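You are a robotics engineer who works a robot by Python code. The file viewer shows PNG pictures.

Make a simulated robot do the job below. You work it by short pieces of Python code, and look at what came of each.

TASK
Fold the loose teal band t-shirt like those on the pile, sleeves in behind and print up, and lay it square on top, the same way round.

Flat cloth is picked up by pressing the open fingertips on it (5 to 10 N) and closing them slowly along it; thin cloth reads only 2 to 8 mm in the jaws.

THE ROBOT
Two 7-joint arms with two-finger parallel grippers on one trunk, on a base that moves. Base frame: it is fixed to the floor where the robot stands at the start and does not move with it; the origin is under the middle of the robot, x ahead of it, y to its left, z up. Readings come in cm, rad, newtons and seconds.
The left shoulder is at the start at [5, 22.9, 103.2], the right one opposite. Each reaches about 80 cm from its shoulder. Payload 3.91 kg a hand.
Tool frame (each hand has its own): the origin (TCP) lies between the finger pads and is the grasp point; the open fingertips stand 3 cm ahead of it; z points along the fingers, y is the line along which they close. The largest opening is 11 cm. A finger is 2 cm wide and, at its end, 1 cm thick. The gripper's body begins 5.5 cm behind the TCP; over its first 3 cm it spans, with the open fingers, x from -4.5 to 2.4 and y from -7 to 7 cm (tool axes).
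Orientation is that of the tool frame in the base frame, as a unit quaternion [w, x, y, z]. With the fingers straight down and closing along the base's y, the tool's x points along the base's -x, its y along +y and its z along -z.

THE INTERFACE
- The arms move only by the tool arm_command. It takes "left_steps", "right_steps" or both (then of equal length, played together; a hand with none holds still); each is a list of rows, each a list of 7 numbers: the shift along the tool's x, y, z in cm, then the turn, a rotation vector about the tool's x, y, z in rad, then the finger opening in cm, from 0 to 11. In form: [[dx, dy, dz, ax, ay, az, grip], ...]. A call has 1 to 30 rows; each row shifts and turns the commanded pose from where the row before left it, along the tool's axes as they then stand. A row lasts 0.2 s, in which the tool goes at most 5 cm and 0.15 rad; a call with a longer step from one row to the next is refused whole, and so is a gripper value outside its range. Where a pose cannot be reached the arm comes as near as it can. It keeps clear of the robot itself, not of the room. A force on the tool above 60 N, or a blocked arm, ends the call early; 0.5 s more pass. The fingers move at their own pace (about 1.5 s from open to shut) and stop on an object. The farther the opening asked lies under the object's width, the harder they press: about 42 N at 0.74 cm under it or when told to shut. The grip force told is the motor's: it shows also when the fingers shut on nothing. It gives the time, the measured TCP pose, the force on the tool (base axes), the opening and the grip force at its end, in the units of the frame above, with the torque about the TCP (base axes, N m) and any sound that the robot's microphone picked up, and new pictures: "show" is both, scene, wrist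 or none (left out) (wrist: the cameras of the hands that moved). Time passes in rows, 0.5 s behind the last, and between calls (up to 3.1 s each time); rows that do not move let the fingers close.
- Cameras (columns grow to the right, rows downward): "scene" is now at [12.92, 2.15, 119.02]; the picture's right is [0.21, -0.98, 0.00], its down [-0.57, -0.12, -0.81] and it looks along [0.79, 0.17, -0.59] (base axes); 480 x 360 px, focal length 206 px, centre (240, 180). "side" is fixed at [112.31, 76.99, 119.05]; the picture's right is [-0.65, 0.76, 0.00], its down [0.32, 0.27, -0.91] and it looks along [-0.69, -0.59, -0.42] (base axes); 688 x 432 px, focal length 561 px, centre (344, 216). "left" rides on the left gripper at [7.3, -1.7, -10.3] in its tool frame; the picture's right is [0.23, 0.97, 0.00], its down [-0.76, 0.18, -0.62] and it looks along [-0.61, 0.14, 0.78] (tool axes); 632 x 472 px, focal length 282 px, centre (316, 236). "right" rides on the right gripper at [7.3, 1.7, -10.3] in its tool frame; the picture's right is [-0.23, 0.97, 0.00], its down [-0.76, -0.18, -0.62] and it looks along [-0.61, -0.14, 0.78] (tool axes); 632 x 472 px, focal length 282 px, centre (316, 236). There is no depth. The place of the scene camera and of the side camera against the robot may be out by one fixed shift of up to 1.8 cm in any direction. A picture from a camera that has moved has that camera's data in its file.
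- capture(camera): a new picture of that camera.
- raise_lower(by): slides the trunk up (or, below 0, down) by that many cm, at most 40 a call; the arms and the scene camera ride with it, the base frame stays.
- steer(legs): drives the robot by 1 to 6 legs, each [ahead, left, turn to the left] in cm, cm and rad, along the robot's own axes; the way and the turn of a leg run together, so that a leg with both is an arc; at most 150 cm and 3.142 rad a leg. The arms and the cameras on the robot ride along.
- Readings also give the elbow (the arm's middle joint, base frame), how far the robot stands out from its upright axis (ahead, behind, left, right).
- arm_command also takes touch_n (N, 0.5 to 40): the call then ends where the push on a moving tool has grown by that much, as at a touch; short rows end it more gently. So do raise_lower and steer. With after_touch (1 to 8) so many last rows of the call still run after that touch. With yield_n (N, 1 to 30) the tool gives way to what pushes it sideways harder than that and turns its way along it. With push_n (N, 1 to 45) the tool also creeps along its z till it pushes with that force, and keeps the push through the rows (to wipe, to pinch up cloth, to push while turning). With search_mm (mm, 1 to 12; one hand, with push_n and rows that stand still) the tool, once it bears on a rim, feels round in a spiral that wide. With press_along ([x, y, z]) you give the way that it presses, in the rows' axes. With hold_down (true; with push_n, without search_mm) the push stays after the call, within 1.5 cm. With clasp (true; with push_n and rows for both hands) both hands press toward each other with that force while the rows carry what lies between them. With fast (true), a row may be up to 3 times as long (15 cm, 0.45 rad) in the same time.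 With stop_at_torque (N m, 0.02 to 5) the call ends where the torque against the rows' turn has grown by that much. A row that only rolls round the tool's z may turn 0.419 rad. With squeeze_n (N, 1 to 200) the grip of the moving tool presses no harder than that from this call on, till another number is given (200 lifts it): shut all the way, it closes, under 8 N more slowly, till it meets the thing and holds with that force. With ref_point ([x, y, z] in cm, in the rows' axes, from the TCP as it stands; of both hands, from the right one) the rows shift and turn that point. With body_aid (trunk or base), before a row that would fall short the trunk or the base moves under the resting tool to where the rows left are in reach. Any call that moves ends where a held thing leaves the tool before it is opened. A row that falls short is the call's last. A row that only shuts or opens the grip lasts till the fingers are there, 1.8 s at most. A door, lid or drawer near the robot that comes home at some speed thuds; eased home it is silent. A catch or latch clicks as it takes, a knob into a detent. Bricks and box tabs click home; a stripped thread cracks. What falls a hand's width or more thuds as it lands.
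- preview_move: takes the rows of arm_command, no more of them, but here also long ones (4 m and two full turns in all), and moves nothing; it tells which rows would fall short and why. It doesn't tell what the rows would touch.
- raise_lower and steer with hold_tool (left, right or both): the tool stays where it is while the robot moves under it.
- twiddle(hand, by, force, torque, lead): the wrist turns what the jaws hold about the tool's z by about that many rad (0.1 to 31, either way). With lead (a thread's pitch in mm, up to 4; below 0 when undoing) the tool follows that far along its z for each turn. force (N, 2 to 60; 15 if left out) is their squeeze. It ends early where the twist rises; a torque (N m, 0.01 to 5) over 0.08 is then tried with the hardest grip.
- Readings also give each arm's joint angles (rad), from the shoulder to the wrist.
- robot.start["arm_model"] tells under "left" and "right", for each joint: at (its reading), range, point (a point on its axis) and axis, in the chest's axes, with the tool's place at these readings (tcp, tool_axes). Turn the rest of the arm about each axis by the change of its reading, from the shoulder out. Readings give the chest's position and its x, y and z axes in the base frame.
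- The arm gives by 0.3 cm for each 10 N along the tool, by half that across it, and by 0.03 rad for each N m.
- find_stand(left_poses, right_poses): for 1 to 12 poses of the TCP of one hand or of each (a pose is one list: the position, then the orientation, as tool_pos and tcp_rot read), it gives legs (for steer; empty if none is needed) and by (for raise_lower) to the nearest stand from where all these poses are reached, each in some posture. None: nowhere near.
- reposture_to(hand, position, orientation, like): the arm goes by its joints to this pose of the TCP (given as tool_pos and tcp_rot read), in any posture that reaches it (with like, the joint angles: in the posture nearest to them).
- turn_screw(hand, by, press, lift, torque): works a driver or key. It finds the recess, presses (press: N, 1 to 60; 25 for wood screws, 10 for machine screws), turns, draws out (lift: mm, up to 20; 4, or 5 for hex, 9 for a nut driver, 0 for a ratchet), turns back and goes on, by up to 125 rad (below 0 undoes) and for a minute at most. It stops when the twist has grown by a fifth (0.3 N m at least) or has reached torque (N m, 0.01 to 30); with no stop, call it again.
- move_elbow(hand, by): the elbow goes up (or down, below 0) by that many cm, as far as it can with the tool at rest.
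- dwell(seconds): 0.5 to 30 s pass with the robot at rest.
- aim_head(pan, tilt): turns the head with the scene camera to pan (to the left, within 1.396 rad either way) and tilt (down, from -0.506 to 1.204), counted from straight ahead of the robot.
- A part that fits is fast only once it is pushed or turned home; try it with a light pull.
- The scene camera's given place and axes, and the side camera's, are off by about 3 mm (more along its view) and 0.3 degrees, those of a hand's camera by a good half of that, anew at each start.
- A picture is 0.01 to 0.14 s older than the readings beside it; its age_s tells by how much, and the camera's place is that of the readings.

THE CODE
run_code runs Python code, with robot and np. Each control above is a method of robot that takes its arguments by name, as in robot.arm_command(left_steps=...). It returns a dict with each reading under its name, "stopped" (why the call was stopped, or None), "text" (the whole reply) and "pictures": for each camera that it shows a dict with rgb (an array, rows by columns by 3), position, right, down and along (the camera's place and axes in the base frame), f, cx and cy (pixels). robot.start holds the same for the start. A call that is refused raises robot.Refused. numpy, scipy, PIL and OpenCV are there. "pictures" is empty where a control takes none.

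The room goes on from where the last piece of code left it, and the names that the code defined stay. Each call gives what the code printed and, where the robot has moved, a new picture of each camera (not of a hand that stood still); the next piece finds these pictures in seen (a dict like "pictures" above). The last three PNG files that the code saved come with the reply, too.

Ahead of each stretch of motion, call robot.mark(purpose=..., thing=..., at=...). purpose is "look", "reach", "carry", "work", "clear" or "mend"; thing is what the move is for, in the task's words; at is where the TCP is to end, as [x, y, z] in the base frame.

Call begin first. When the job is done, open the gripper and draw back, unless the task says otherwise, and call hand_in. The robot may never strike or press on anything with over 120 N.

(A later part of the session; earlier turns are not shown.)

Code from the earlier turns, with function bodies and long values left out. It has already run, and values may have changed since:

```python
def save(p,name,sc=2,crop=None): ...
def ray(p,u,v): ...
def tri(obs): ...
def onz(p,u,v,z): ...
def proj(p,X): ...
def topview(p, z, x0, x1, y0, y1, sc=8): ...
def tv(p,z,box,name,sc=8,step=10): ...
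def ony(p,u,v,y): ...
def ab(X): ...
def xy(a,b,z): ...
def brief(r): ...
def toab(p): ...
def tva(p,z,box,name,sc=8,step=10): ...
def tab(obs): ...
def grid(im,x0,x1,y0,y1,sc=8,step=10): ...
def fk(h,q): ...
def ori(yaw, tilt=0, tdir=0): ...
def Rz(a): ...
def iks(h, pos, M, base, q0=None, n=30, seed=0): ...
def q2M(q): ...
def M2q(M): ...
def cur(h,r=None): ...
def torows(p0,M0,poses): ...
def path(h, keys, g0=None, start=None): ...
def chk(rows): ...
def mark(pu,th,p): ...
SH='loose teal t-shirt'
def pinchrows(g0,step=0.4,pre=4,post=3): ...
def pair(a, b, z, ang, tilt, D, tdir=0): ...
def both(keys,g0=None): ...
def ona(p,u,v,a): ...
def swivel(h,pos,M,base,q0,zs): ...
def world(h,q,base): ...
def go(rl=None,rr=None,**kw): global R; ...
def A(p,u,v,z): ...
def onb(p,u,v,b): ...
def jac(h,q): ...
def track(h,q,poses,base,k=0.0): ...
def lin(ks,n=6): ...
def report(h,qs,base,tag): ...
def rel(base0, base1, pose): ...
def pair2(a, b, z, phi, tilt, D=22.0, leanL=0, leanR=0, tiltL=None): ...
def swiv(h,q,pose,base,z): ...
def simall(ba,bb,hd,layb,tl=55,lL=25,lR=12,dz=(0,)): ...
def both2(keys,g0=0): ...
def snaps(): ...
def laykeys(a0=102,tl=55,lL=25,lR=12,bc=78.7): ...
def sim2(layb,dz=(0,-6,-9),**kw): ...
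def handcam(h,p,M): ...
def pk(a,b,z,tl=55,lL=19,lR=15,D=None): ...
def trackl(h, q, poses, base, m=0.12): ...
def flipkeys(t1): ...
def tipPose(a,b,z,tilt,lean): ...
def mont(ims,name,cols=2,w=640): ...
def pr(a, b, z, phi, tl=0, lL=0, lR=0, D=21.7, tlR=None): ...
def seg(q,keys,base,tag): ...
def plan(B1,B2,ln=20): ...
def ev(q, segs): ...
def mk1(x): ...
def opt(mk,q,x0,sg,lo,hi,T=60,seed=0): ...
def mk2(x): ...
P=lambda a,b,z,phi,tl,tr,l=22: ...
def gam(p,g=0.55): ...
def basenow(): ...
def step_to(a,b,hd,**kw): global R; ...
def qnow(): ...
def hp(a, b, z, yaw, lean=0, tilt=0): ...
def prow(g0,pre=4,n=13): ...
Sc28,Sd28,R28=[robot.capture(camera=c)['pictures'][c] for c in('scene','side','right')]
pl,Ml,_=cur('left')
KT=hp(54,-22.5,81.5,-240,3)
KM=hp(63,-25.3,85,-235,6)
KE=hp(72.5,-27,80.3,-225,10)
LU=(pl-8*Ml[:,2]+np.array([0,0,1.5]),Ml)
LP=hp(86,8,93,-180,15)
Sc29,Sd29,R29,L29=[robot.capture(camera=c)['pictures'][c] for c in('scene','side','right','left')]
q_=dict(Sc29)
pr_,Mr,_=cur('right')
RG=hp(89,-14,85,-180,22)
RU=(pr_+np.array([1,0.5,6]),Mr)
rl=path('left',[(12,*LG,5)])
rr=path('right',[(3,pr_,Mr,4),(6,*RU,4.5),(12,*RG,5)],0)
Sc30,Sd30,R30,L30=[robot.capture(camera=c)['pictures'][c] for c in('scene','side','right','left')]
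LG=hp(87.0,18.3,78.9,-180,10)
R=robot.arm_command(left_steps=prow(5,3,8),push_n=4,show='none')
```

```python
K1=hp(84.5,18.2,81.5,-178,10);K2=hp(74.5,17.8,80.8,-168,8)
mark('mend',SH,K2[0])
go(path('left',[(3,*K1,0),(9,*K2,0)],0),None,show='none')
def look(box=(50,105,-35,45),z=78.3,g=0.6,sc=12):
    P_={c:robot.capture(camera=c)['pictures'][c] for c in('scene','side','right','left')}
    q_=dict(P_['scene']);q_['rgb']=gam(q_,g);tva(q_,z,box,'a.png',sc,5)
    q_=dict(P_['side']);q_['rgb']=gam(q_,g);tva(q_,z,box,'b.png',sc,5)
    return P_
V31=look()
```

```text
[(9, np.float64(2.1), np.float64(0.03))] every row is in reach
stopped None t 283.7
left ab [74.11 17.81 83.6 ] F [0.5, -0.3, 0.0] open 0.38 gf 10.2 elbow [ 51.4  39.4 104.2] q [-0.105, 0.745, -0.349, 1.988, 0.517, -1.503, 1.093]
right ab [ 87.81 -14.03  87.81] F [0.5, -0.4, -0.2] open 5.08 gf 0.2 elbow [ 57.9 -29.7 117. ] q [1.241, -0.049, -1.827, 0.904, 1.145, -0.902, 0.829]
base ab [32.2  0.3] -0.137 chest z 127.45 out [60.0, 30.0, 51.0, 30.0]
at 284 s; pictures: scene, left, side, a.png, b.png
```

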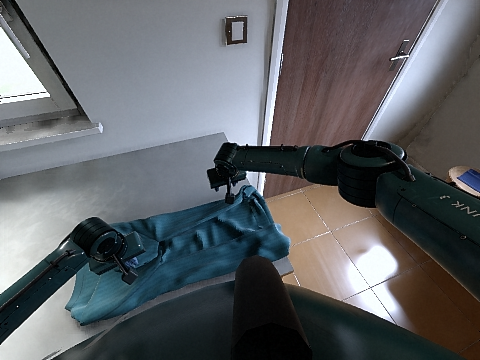

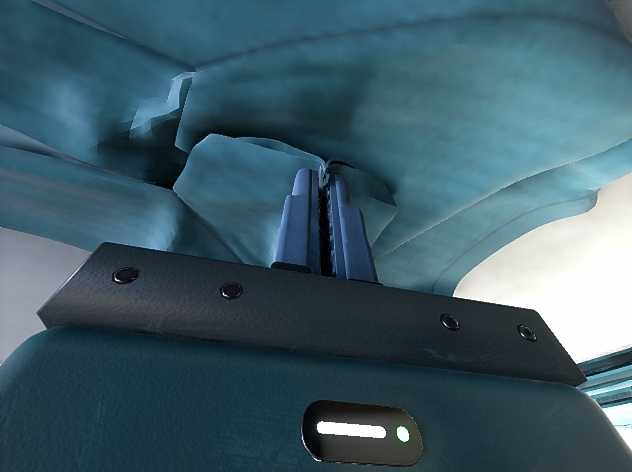

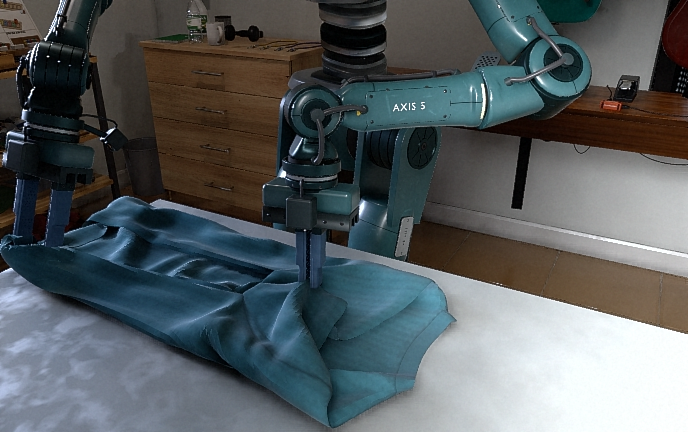

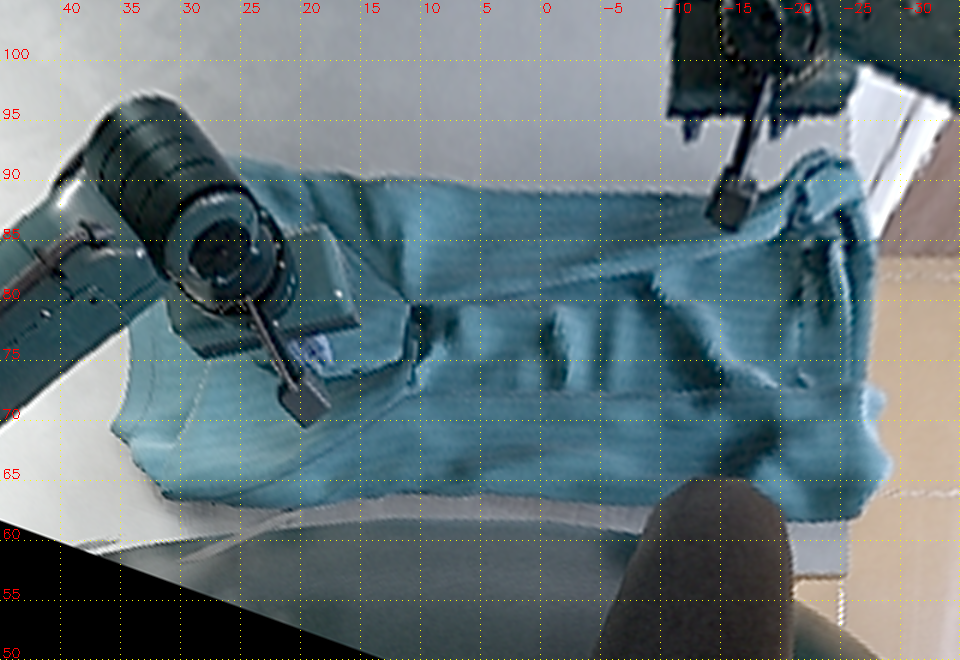

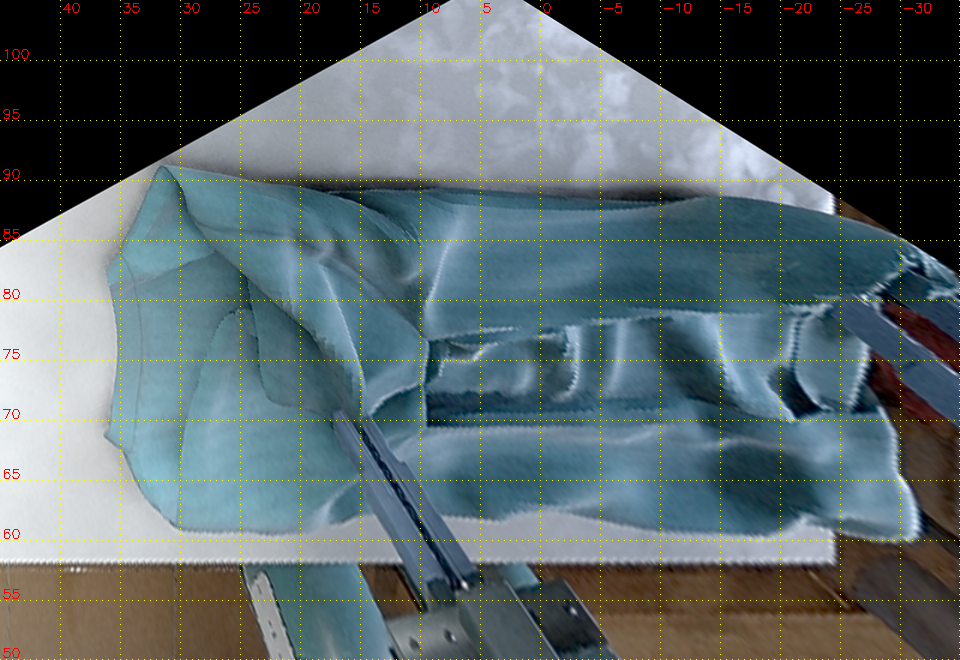

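```python
K2=hp(71.8,16.0,80.0,-160,8)
mark('mend',SH,K2[0])
go(path('left',[(3,*K2,0)],0),None,show='none')
V32=look()
save(gam(V32['right'],0.55),'r.png',1.6)
```

```text
[(3, np.float64(1.13), np.float64(0.046))] every row is in reach
stopped None t 285.0
left ab [71.36 15.87 82.96] F [0.7, -0.2, -0.1] open 0.38 gf 10.3 elbow [ 49.6  38.1 102.6] q [-0.145, 0.667, -0.374, 2.035, 0.412, -1.559, 1.257]
right ab [ 87.82 -14.02  87.81] F [0.4, -0.4, -0.2] open 5.08 gf 0.1 elbow [ 57.9 -29.7 117. ] q [1.241, -0.049, -1.827, 0.904, 1.145, -0.902, 0.829]
base ab [32.2  0.3] -0.137 chest z 127.46 out [60.0, 30.0, 49.0, 30.0]
at 285 s; pictures: scene, left, side, a.png, b.png, r.png
```

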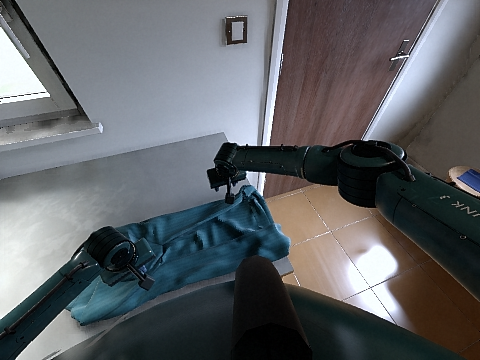

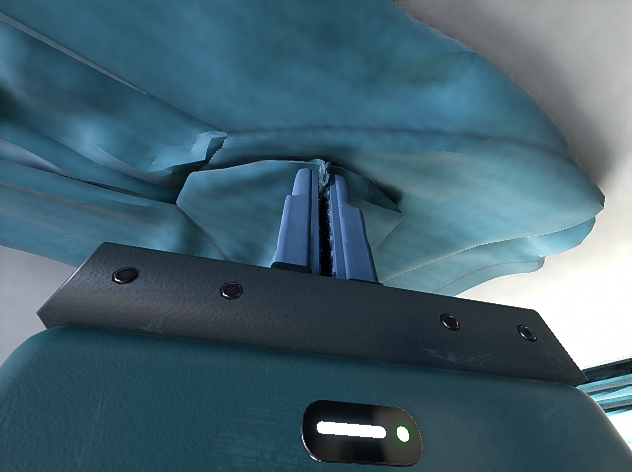

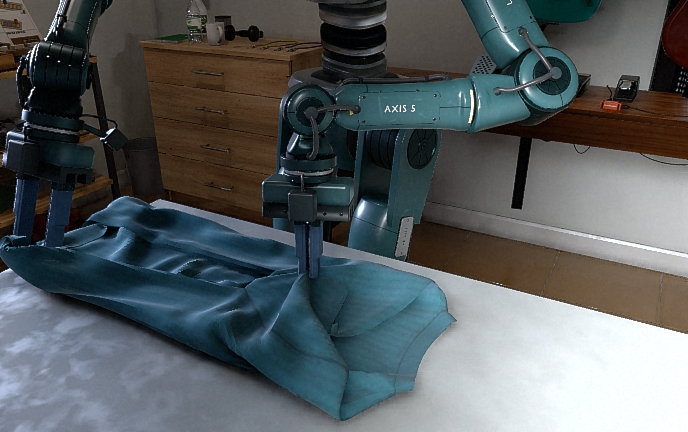

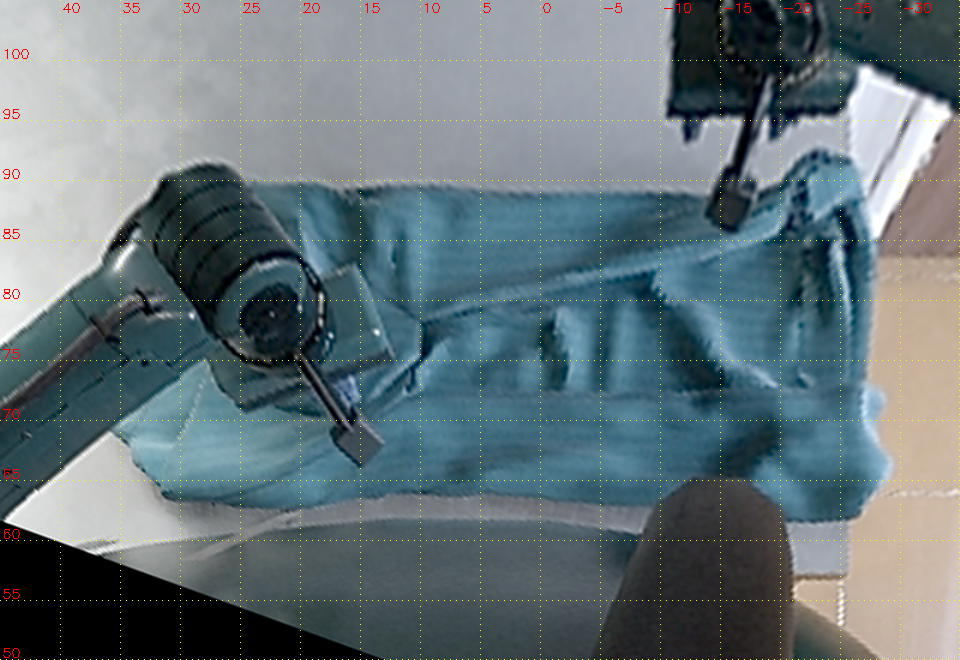

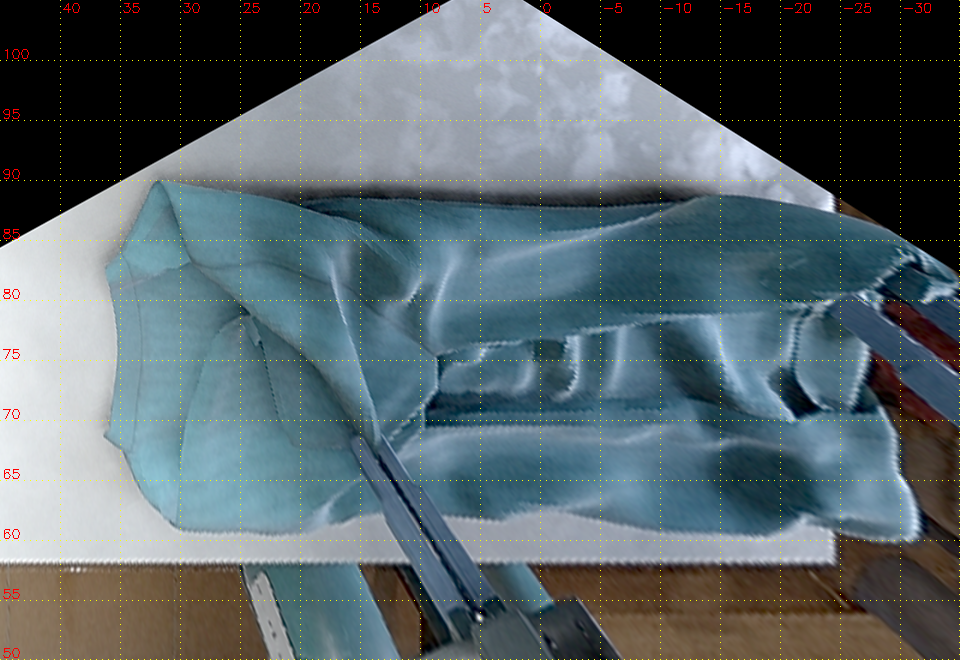

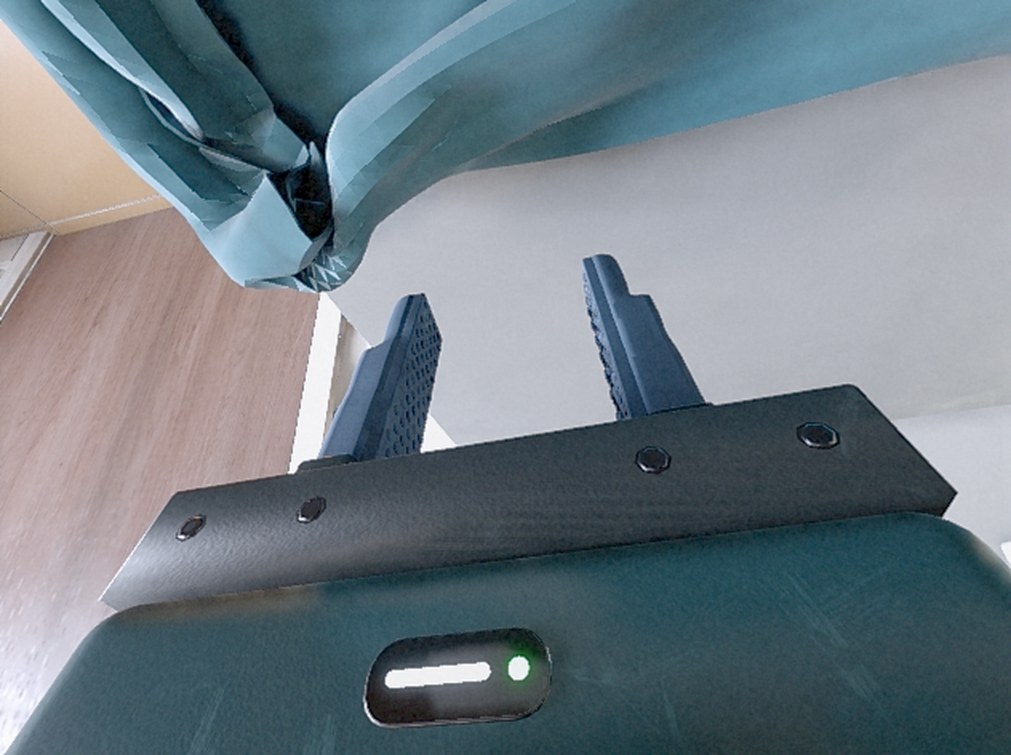

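```python
save(gam(V32['right'],0.5),'r.png',4.5,(20,0,290,200))
save(gam(V32['side'],0.5),'s.png',8,(0,190,150,300))
save(gam(V32['scene'],0.5),'s2.png',10,(205,170,305,265))
```

```text
at 285 s; pictures: r.png, s.png, s2.png
```

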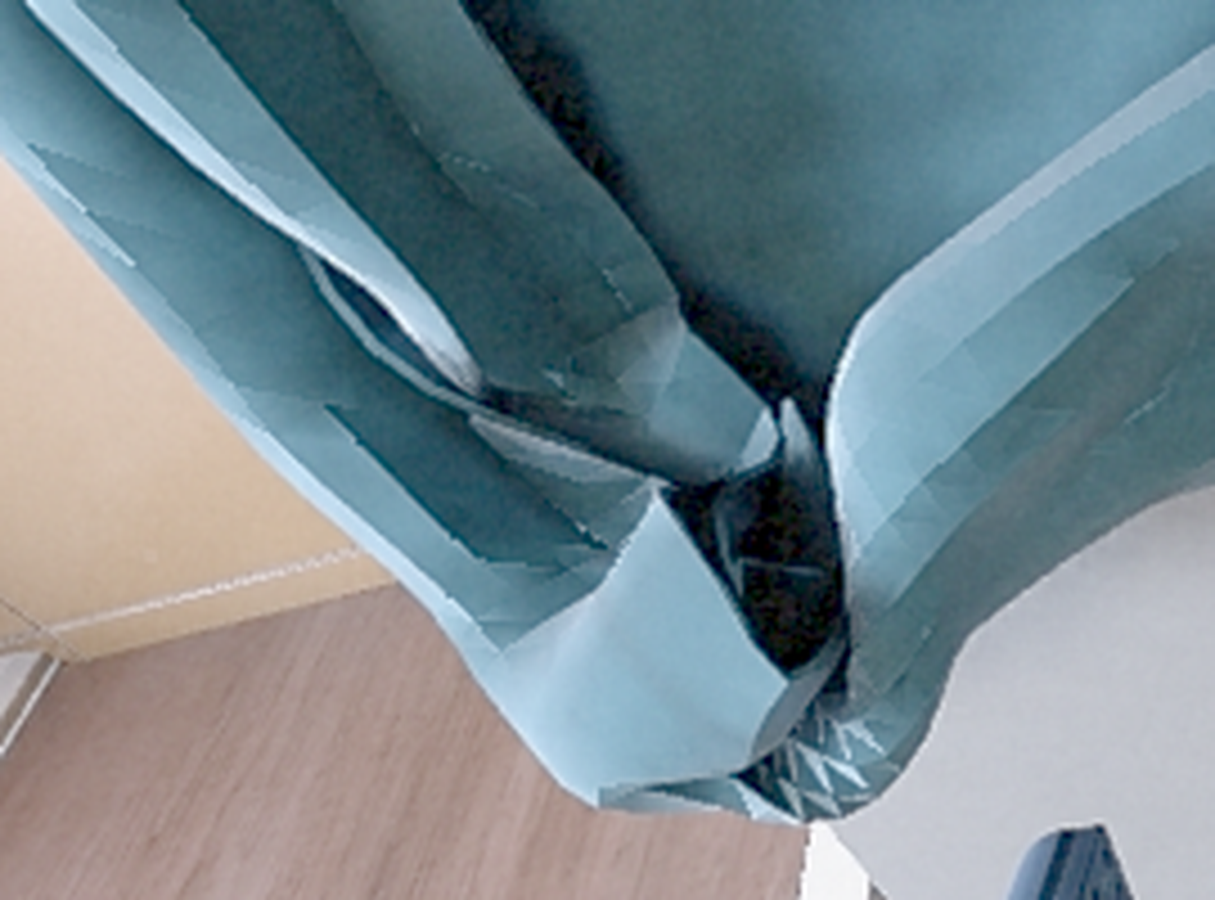

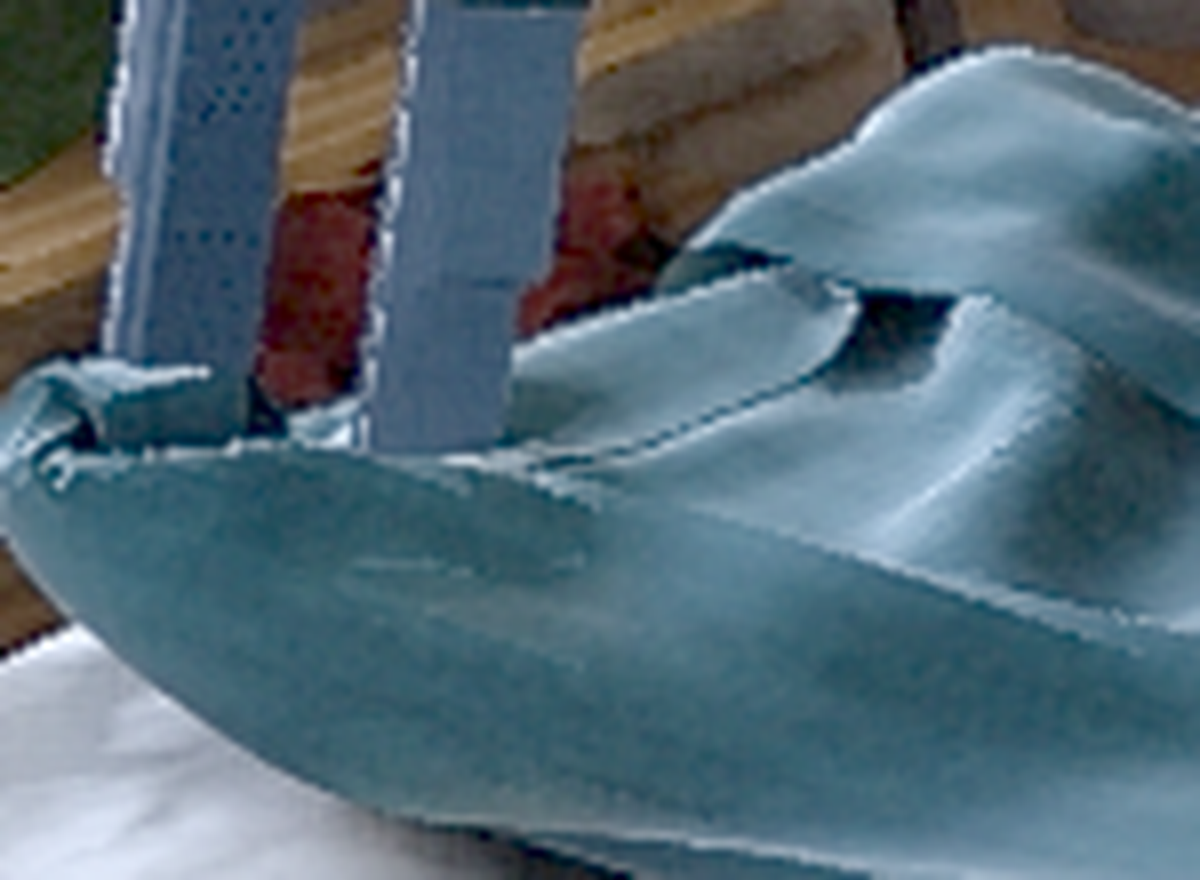

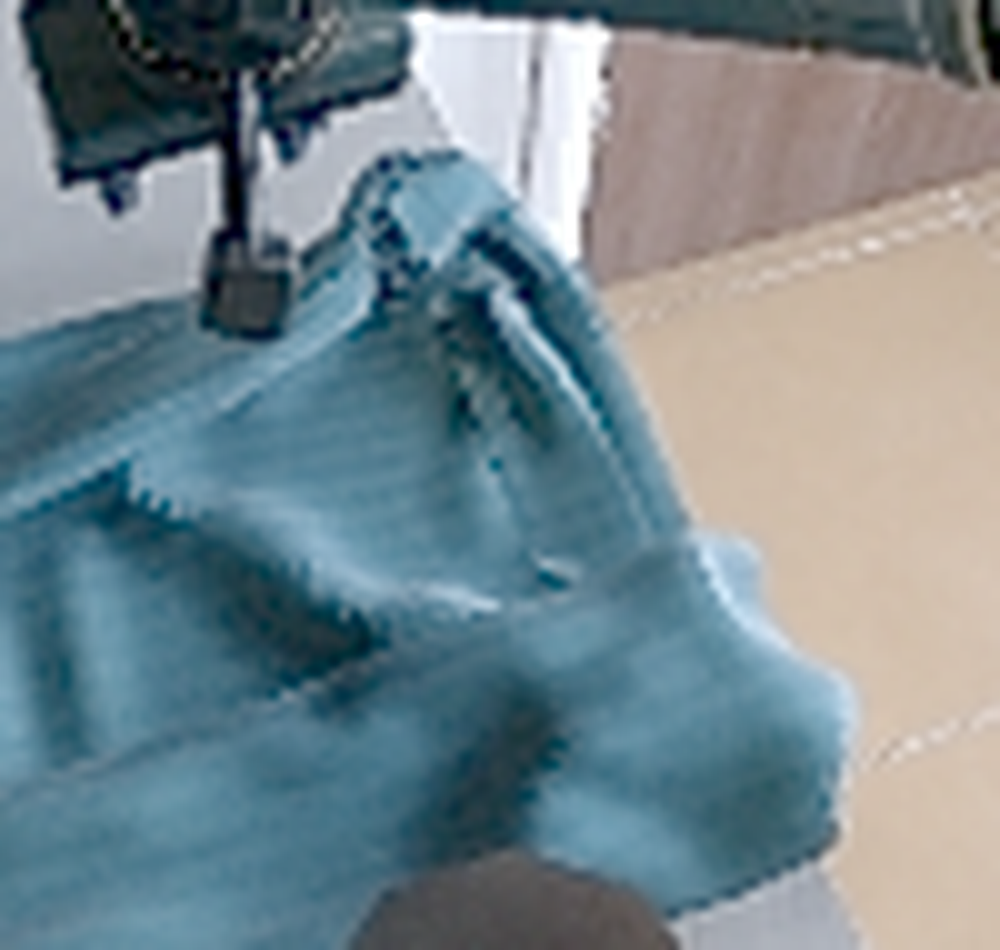

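```python
Rr,Ss,Hh=V32['right'],V32['side'],V32['scene']
r_=lambda u,v:(Rr,20+u/4.5,v/4.5);s_=lambda u,v:(Ss,u/8,190+v/8);h_=lambda u,v:(Hh,205+u/10,170+v/10)
print('apex',tab([r_(660,487),h_(432,268),s_(208,372)]),tab([r_(660,487),h_(432,268)]),tab([r_(660,487),s_(208,372)]))
print('pt2',tab([r_(787,682),h_(390,205)]))
print('pt3',tab([r_(590,800),h_(462,152)]))
print('pt4',tab([r_(505,655),h_(497,205)]))
print('saw',tab([r_(830,770),h_(375,180)]),tab([r_(830,770),s_(55,470)]))
print('backhem',tab([r_(680,300),h_(440,300)]))
print('flapedge',tab([r_(835,400),h_(375,300)]))
```

```text
apex (array([ 84.67, -21.42,  82.2 ]), array([1.12, 0.62, 1.21])) (array([ 86.92, -22.89,  77.78]), array([0.09, 0.09])) (array([ 84.99, -20.86,  82.67]), array([1.07, 1.07]))
pt2 (array([ 88.97, -21.92,  79.78]), array([0., 0.]))
pt3 (array([ 89.2 , -24.95,  81.22]), array([0.14, 0.14]))
pt4 (array([ 87.99, -25.97,  79.07]), array([0.08, 0.08]))
saw (array([ 89.39, -21.38,  81.17]), array([0.11, 0.11])) (array([ 88.56, -20.79,  82.72]), array([0.41, 0.41]))
backhem (array([ 86.16, -22.67,  75.71]), array([0.78, 0.78]))
flapedge (array([ 87.45, -20.74,  75.9 ]), array([0.16, 0.16]))
at 285 s; pictures: none, as the robot has not moved
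```

```python
mark('mend',SH,hp(71.8,16,78.5,-160,8)[0])
R=robot.arm_command(left_steps=[[0,0,0.3,0,0,0,0]]*4+[[0,0,0,0,0,0,0]]*2,push_n=8,hold_down=True,show='none');brief(R)
K1=hp(79,-10.5,85,-180,16);K2=hp(77.6,-9,79.6,-180,16)
mark('mend',SH,K2[0])
rr=path('right',[(5,*K1,0),(8,*K2,0)])
go(None,rr,show='none')
M=cur('right')[1];d=M.T@np.array([0,0,-0.3])
R=robot.arm_command(right_steps=[[*d,0,0,0,0]]*8,touch_n=2.0,show='none');brief(R)
```

```text
stopped None t 286.9
left ab [71.61 15.88 81.17] F [-1.6, -0.7, 9.0] open 0.38 gf 10.1 elbow [ 49.5  37.6 102.3] q [-0.141, 0.648, -0.387, 1.972, 0.396, -1.504, 1.239]
right ab [ 87.77 -14.04  87.8 ] F [0.5, -0.3, -0.3] open 5.08 gf 0.1 elbow [ 57.8 -29.7 117. ] q [1.239, -0.049, -1.827, 0.902, 1.145, -0.902, 0.829]
base ab [32.2  0.3] -0.137 chest z 127.46 out [60.0, 30.0, 48.0, 30.0]
[(8, np.float64(2.81), np.float64(0.021))] every row is in reach
stopped None t 289.8
left ab [71.62 15.87 81.16] F [-2.0, -0.3, 9.1] open 0.38 gf 10.7 elbow [ 49.5  37.6 102.3] q [-0.141, 0.648, -0.387, 1.972, 0.396, -1.506, 1.239]
right ab [76.78 -9.01 82.52] F [0.4, -0.7, 0.0] open 0.0 gf 32.1 elbow [ 56.5 -31.  114.4] q [1.161, 0.003, -1.934, 1.244, 0.974, -0.995, 1.183]
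base ab [32.2  0.3] -0.137 chest z 127.43 out [48.0, 30.0, 48.0, 30.0]
stopped stopped in row 8 (right hand): the force on the tool changed by as much as was asked; the commanded pose now lies on the row's line, as far along as the tool got t 292.4
left ab [71.62 15.88 81.17] F [-1.6, -0.7, 8.1] open 0.38 gf 10.3 elbow [ 49.5  37.6 102.3] q [-0.141, 0.649, -0.387, 1.974, 0.396, -1.506, 1.239]
right ab [76.77 -9.01 80.46] F [0.5, -0.6, 0.6] open 0.0 gf 32.4 elbow [ 56.  -30.2 113.2] q [1.115, -0.017, -1.941, 1.173, 0.958, -0.96, 1.161]
base ab [32.2  0.3] -0.137 chest z 127.44 out [48.0, 30.0, 48.0, 30.0]
at 293 s; pictures: scene, right, left, side
```

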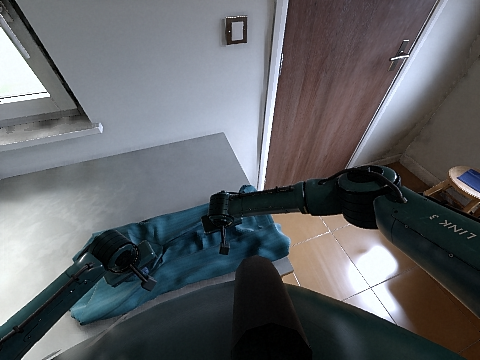

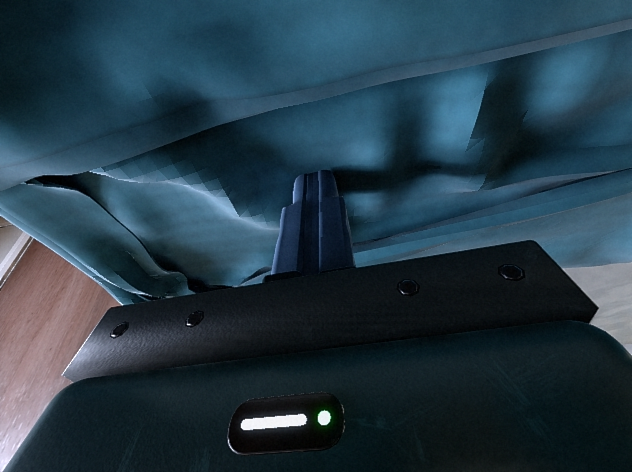

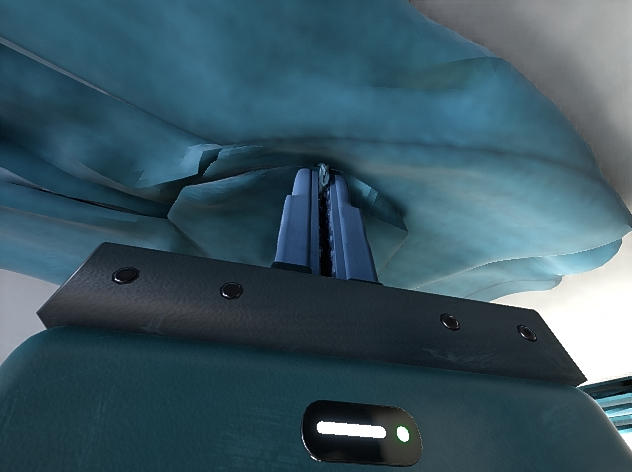

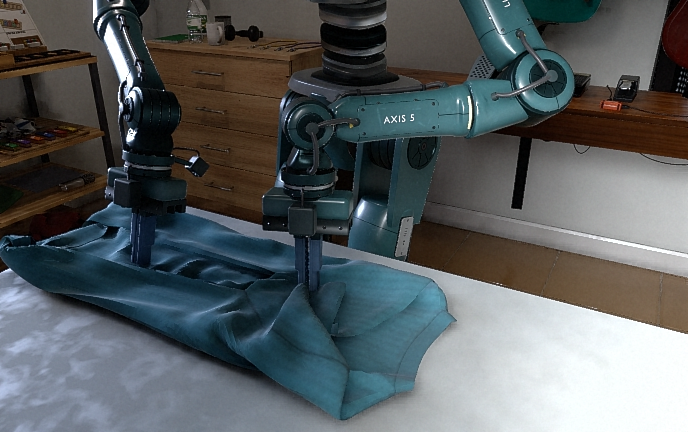

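```python
p0,M0,_=cur('right')
K=(np.array([80.7,-31.5,80.42]),M0)
mark('mend',SH,K[0])
rr=path('right',[(1,p0+np.array([0.2,-1.2,-0.06]),M0,0),(12,*K,0)],0)
go(None,rr,show='none')
V33=look()
save(gam(V33['right'],0.55),'r.png',1.6)
```

```text
[(12, np.float64(2.58), np.float64(0.0))] every row is in reach
stopped None t 295.9
left ab [71.62 15.86 81.18] F [-1.2, -1.0, 7.2] open 0.38 gf 10.7 elbow [ 49.5  37.6 102.2] q [-0.141, 0.649, -0.386, 1.976, 0.398, -1.51, 1.239]
right ab [ 80.89 -31.52  80.24] F [0.5, -0.4, 0.0] open 0.0 gf 32.0 elbow [ 52.2 -40.2 115. ] q [1.166, 0.333, -1.887, 1.016, 1.281, -0.75, 0.539]
base ab [32.2  0.3] -0.137 chest z 127.35 out [59.0, 30.0, 48.0, 38.0]
at 296 s; pictures: scene, right, side, a.png, b.png, r.png
```

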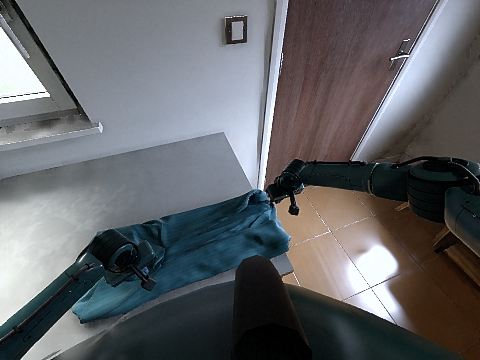

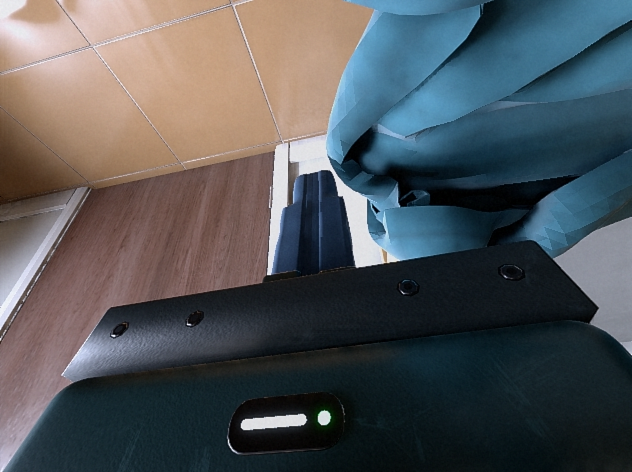

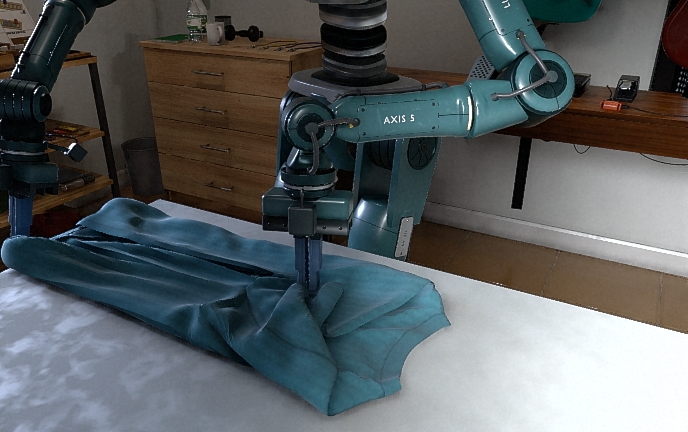

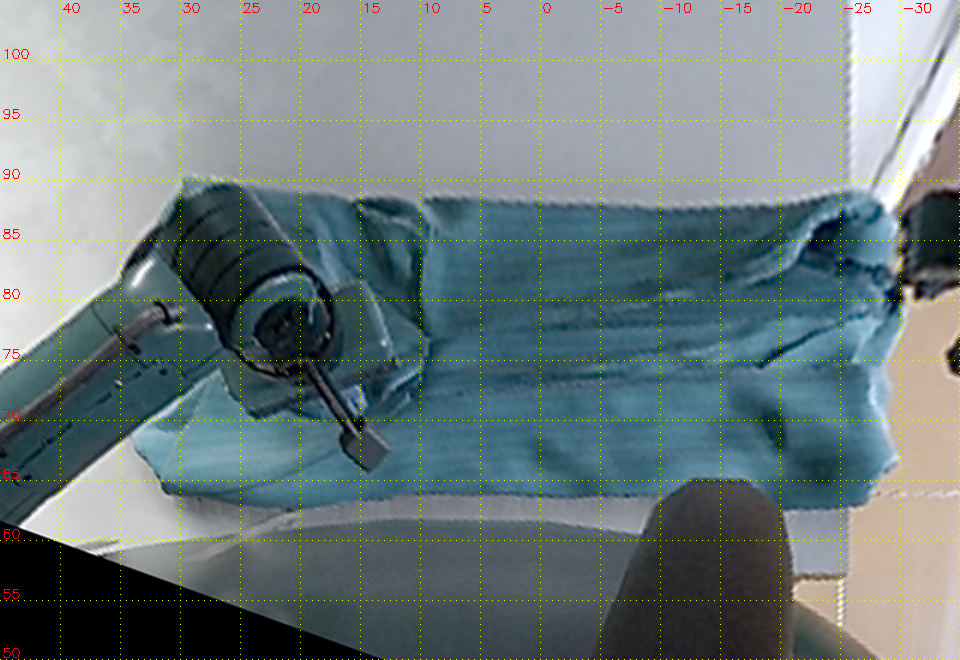

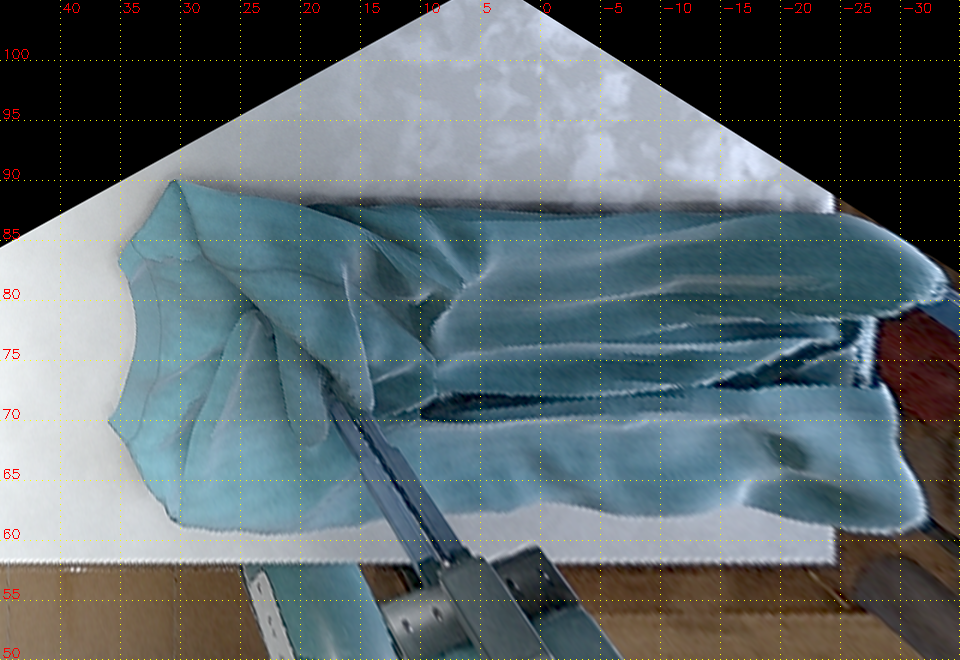

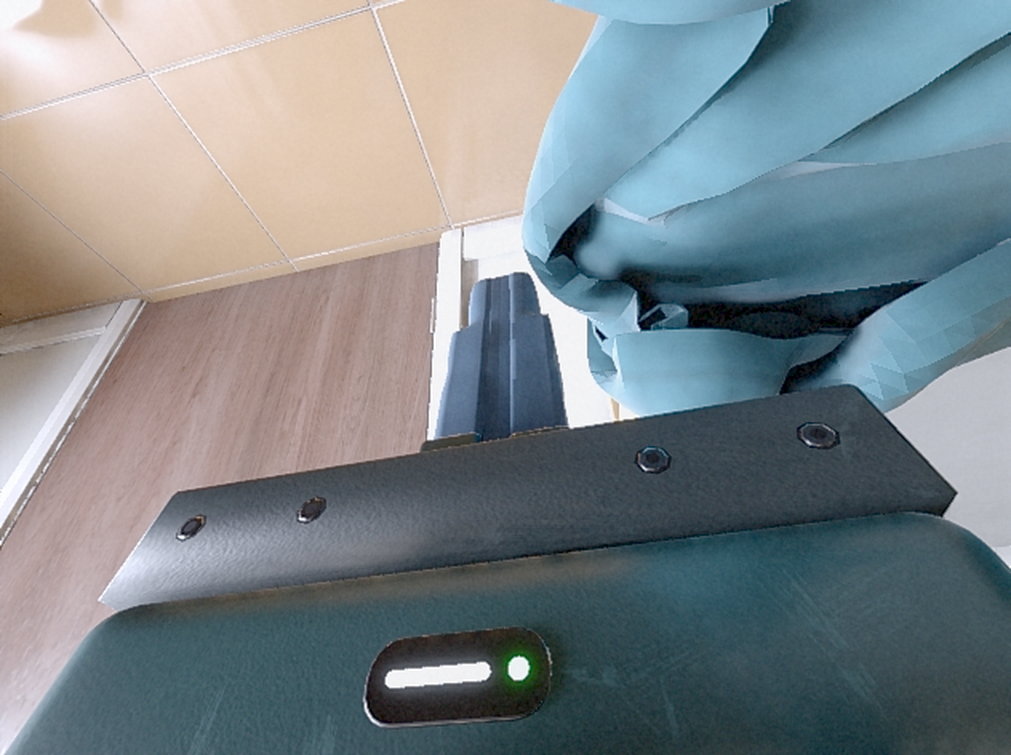

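```python
pl,Ml,_=cur('left');p0,M0,_=cur('right')
LP=hp(85,-22,88,-180,22,12)
RP=hp(66,-33,82,-180,5,-50)
RM=hp(76,-35.5,81,-180,12,-20)
print(np.round(RP[1],2))
seg(qnow(),[((pl+np.array([0,0,6]),Ml),RM),(LP,RP),(hp(86,-25.5,79,-180,24,10),hp(66,-25.8,77.8,-180,5,-50))],basenow(),'x')
rl=path('left',[(3,pl+np.array([0,0,0.8]),Ml,3.5),(6,pl+np.array([1,-1.5,8]),Ml,4),(18,*LP,6)],0)
for i in(0,1,2): rl[i][6]=3.5
rr=path('right',[(4,*RM,1),(11,*RP,6),(18,*RP,6)],0)
mark('mend',SH,LP[0])
go(rl,rr,show='none')
V34=look()
save(gam(V34['right'],0.55),'r.png',1.6);save(gam(V34['left'],0.55),'l.png',1.6)
```

```text
[[-1.   -0.    0.09]
 [ 0.07  0.64  0.76]
 [-0.06  0.77 -0.64]]
   x left margin 0.11 (j2) |q6|min 0.92 maxstep 0.30 elbow b max 38 zmin 100 end q [ 0.9  -0.3  -1.14  0.45  0.37 -0.92  1.3 ] elb [ 63.   2. 110.]
   x right margin 0.59 (j5) |q6|min 0.74 maxstep 0.07 elbow b max -41 zmin 110 end q [ 0.79  0.68 -1.48  1.14  2.23 -0.97 -0.4 ] elb [ 40. -46. 110.]
[(18, np.float64(5.01), np.float64(0.038)), (18, np.float64(2.55), np.float64(0.089))] every row is in reach
Traceback (most recent call last):
  File "code119", line 11, in <module>
    go(rl,rr,show='none')
    ~~^^^^^^^^^^^^^^^^^^^
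  File "code27", line 12, in go
    R=robot.arm_command(**a,**kw);brief(R)
Refused: row 18 steps farther than a row can; nothing moved
at 296 s; pictures: scene, side
```

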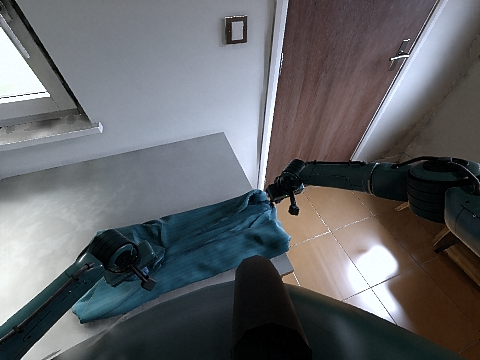

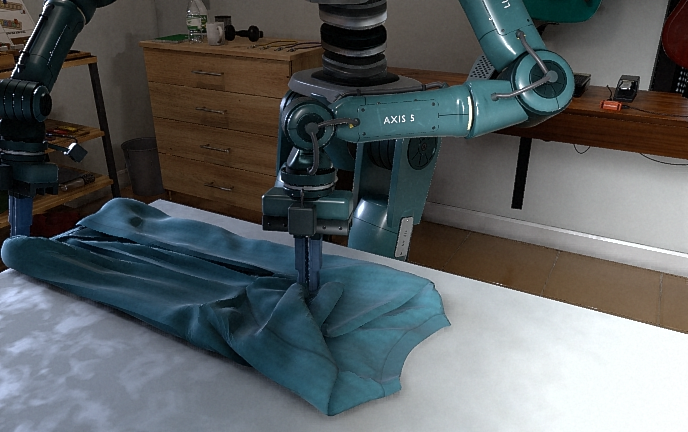

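```python
LP=hp(85,-22,88,-180,22,16)
rl=path('left',[(3,pl+np.array([0,0,0.8]),Ml,3.5),(6,pl+np.array([1,-2.5,8]),Ml,4),(16,LP[0]+np.array([-1,4,0.5]),LP[1],6),(19,*LP,6)],0)
for i in(0,1,2): rl[i][6]=3.5
rr=path('right',[(5,*RM,1),(14,*RP,6),(19,*RP,6)],0)
mark('mend',SH,LP[0])
go(rl,rr,show='none')
V34=look()
save(gam(V34['right'],0.55),'r.png',1.6);save(gam(V34['left'],0.55),'l.png',1.6)
```

```text
[(19, np.float64(4.07), np.float64(0.048)), (19, np.float64(2.04), np.float64(0.071))] every row is in reach
stopped None t 300.6
left ab [ 84.01 -21.13  90.29] F [0.2, 0.1, -0.4] open 6.05 gf 0.0 elbow [ 62.5   9.8 104. ] q [0.658, -0.072, -0.761, 1.21, 0.171, -1.333, 1.159]
right ab [ 65.73 -35.32  83.85] F [0.0, -0.6, 0.0] open 6.0 gf 0.0 elbow [ 38.8 -48.4 112.1] q [0.836, 0.791, -1.408, 1.107, 2.257, -1.136, -0.45]
base ab [32.2  0.3] -0.137 chest z 127.46 out [59.0, 30.0, 30.0, 50.0]
at 301 s; pictures: scene, right, left, side, b.png, r.png, l.png
```

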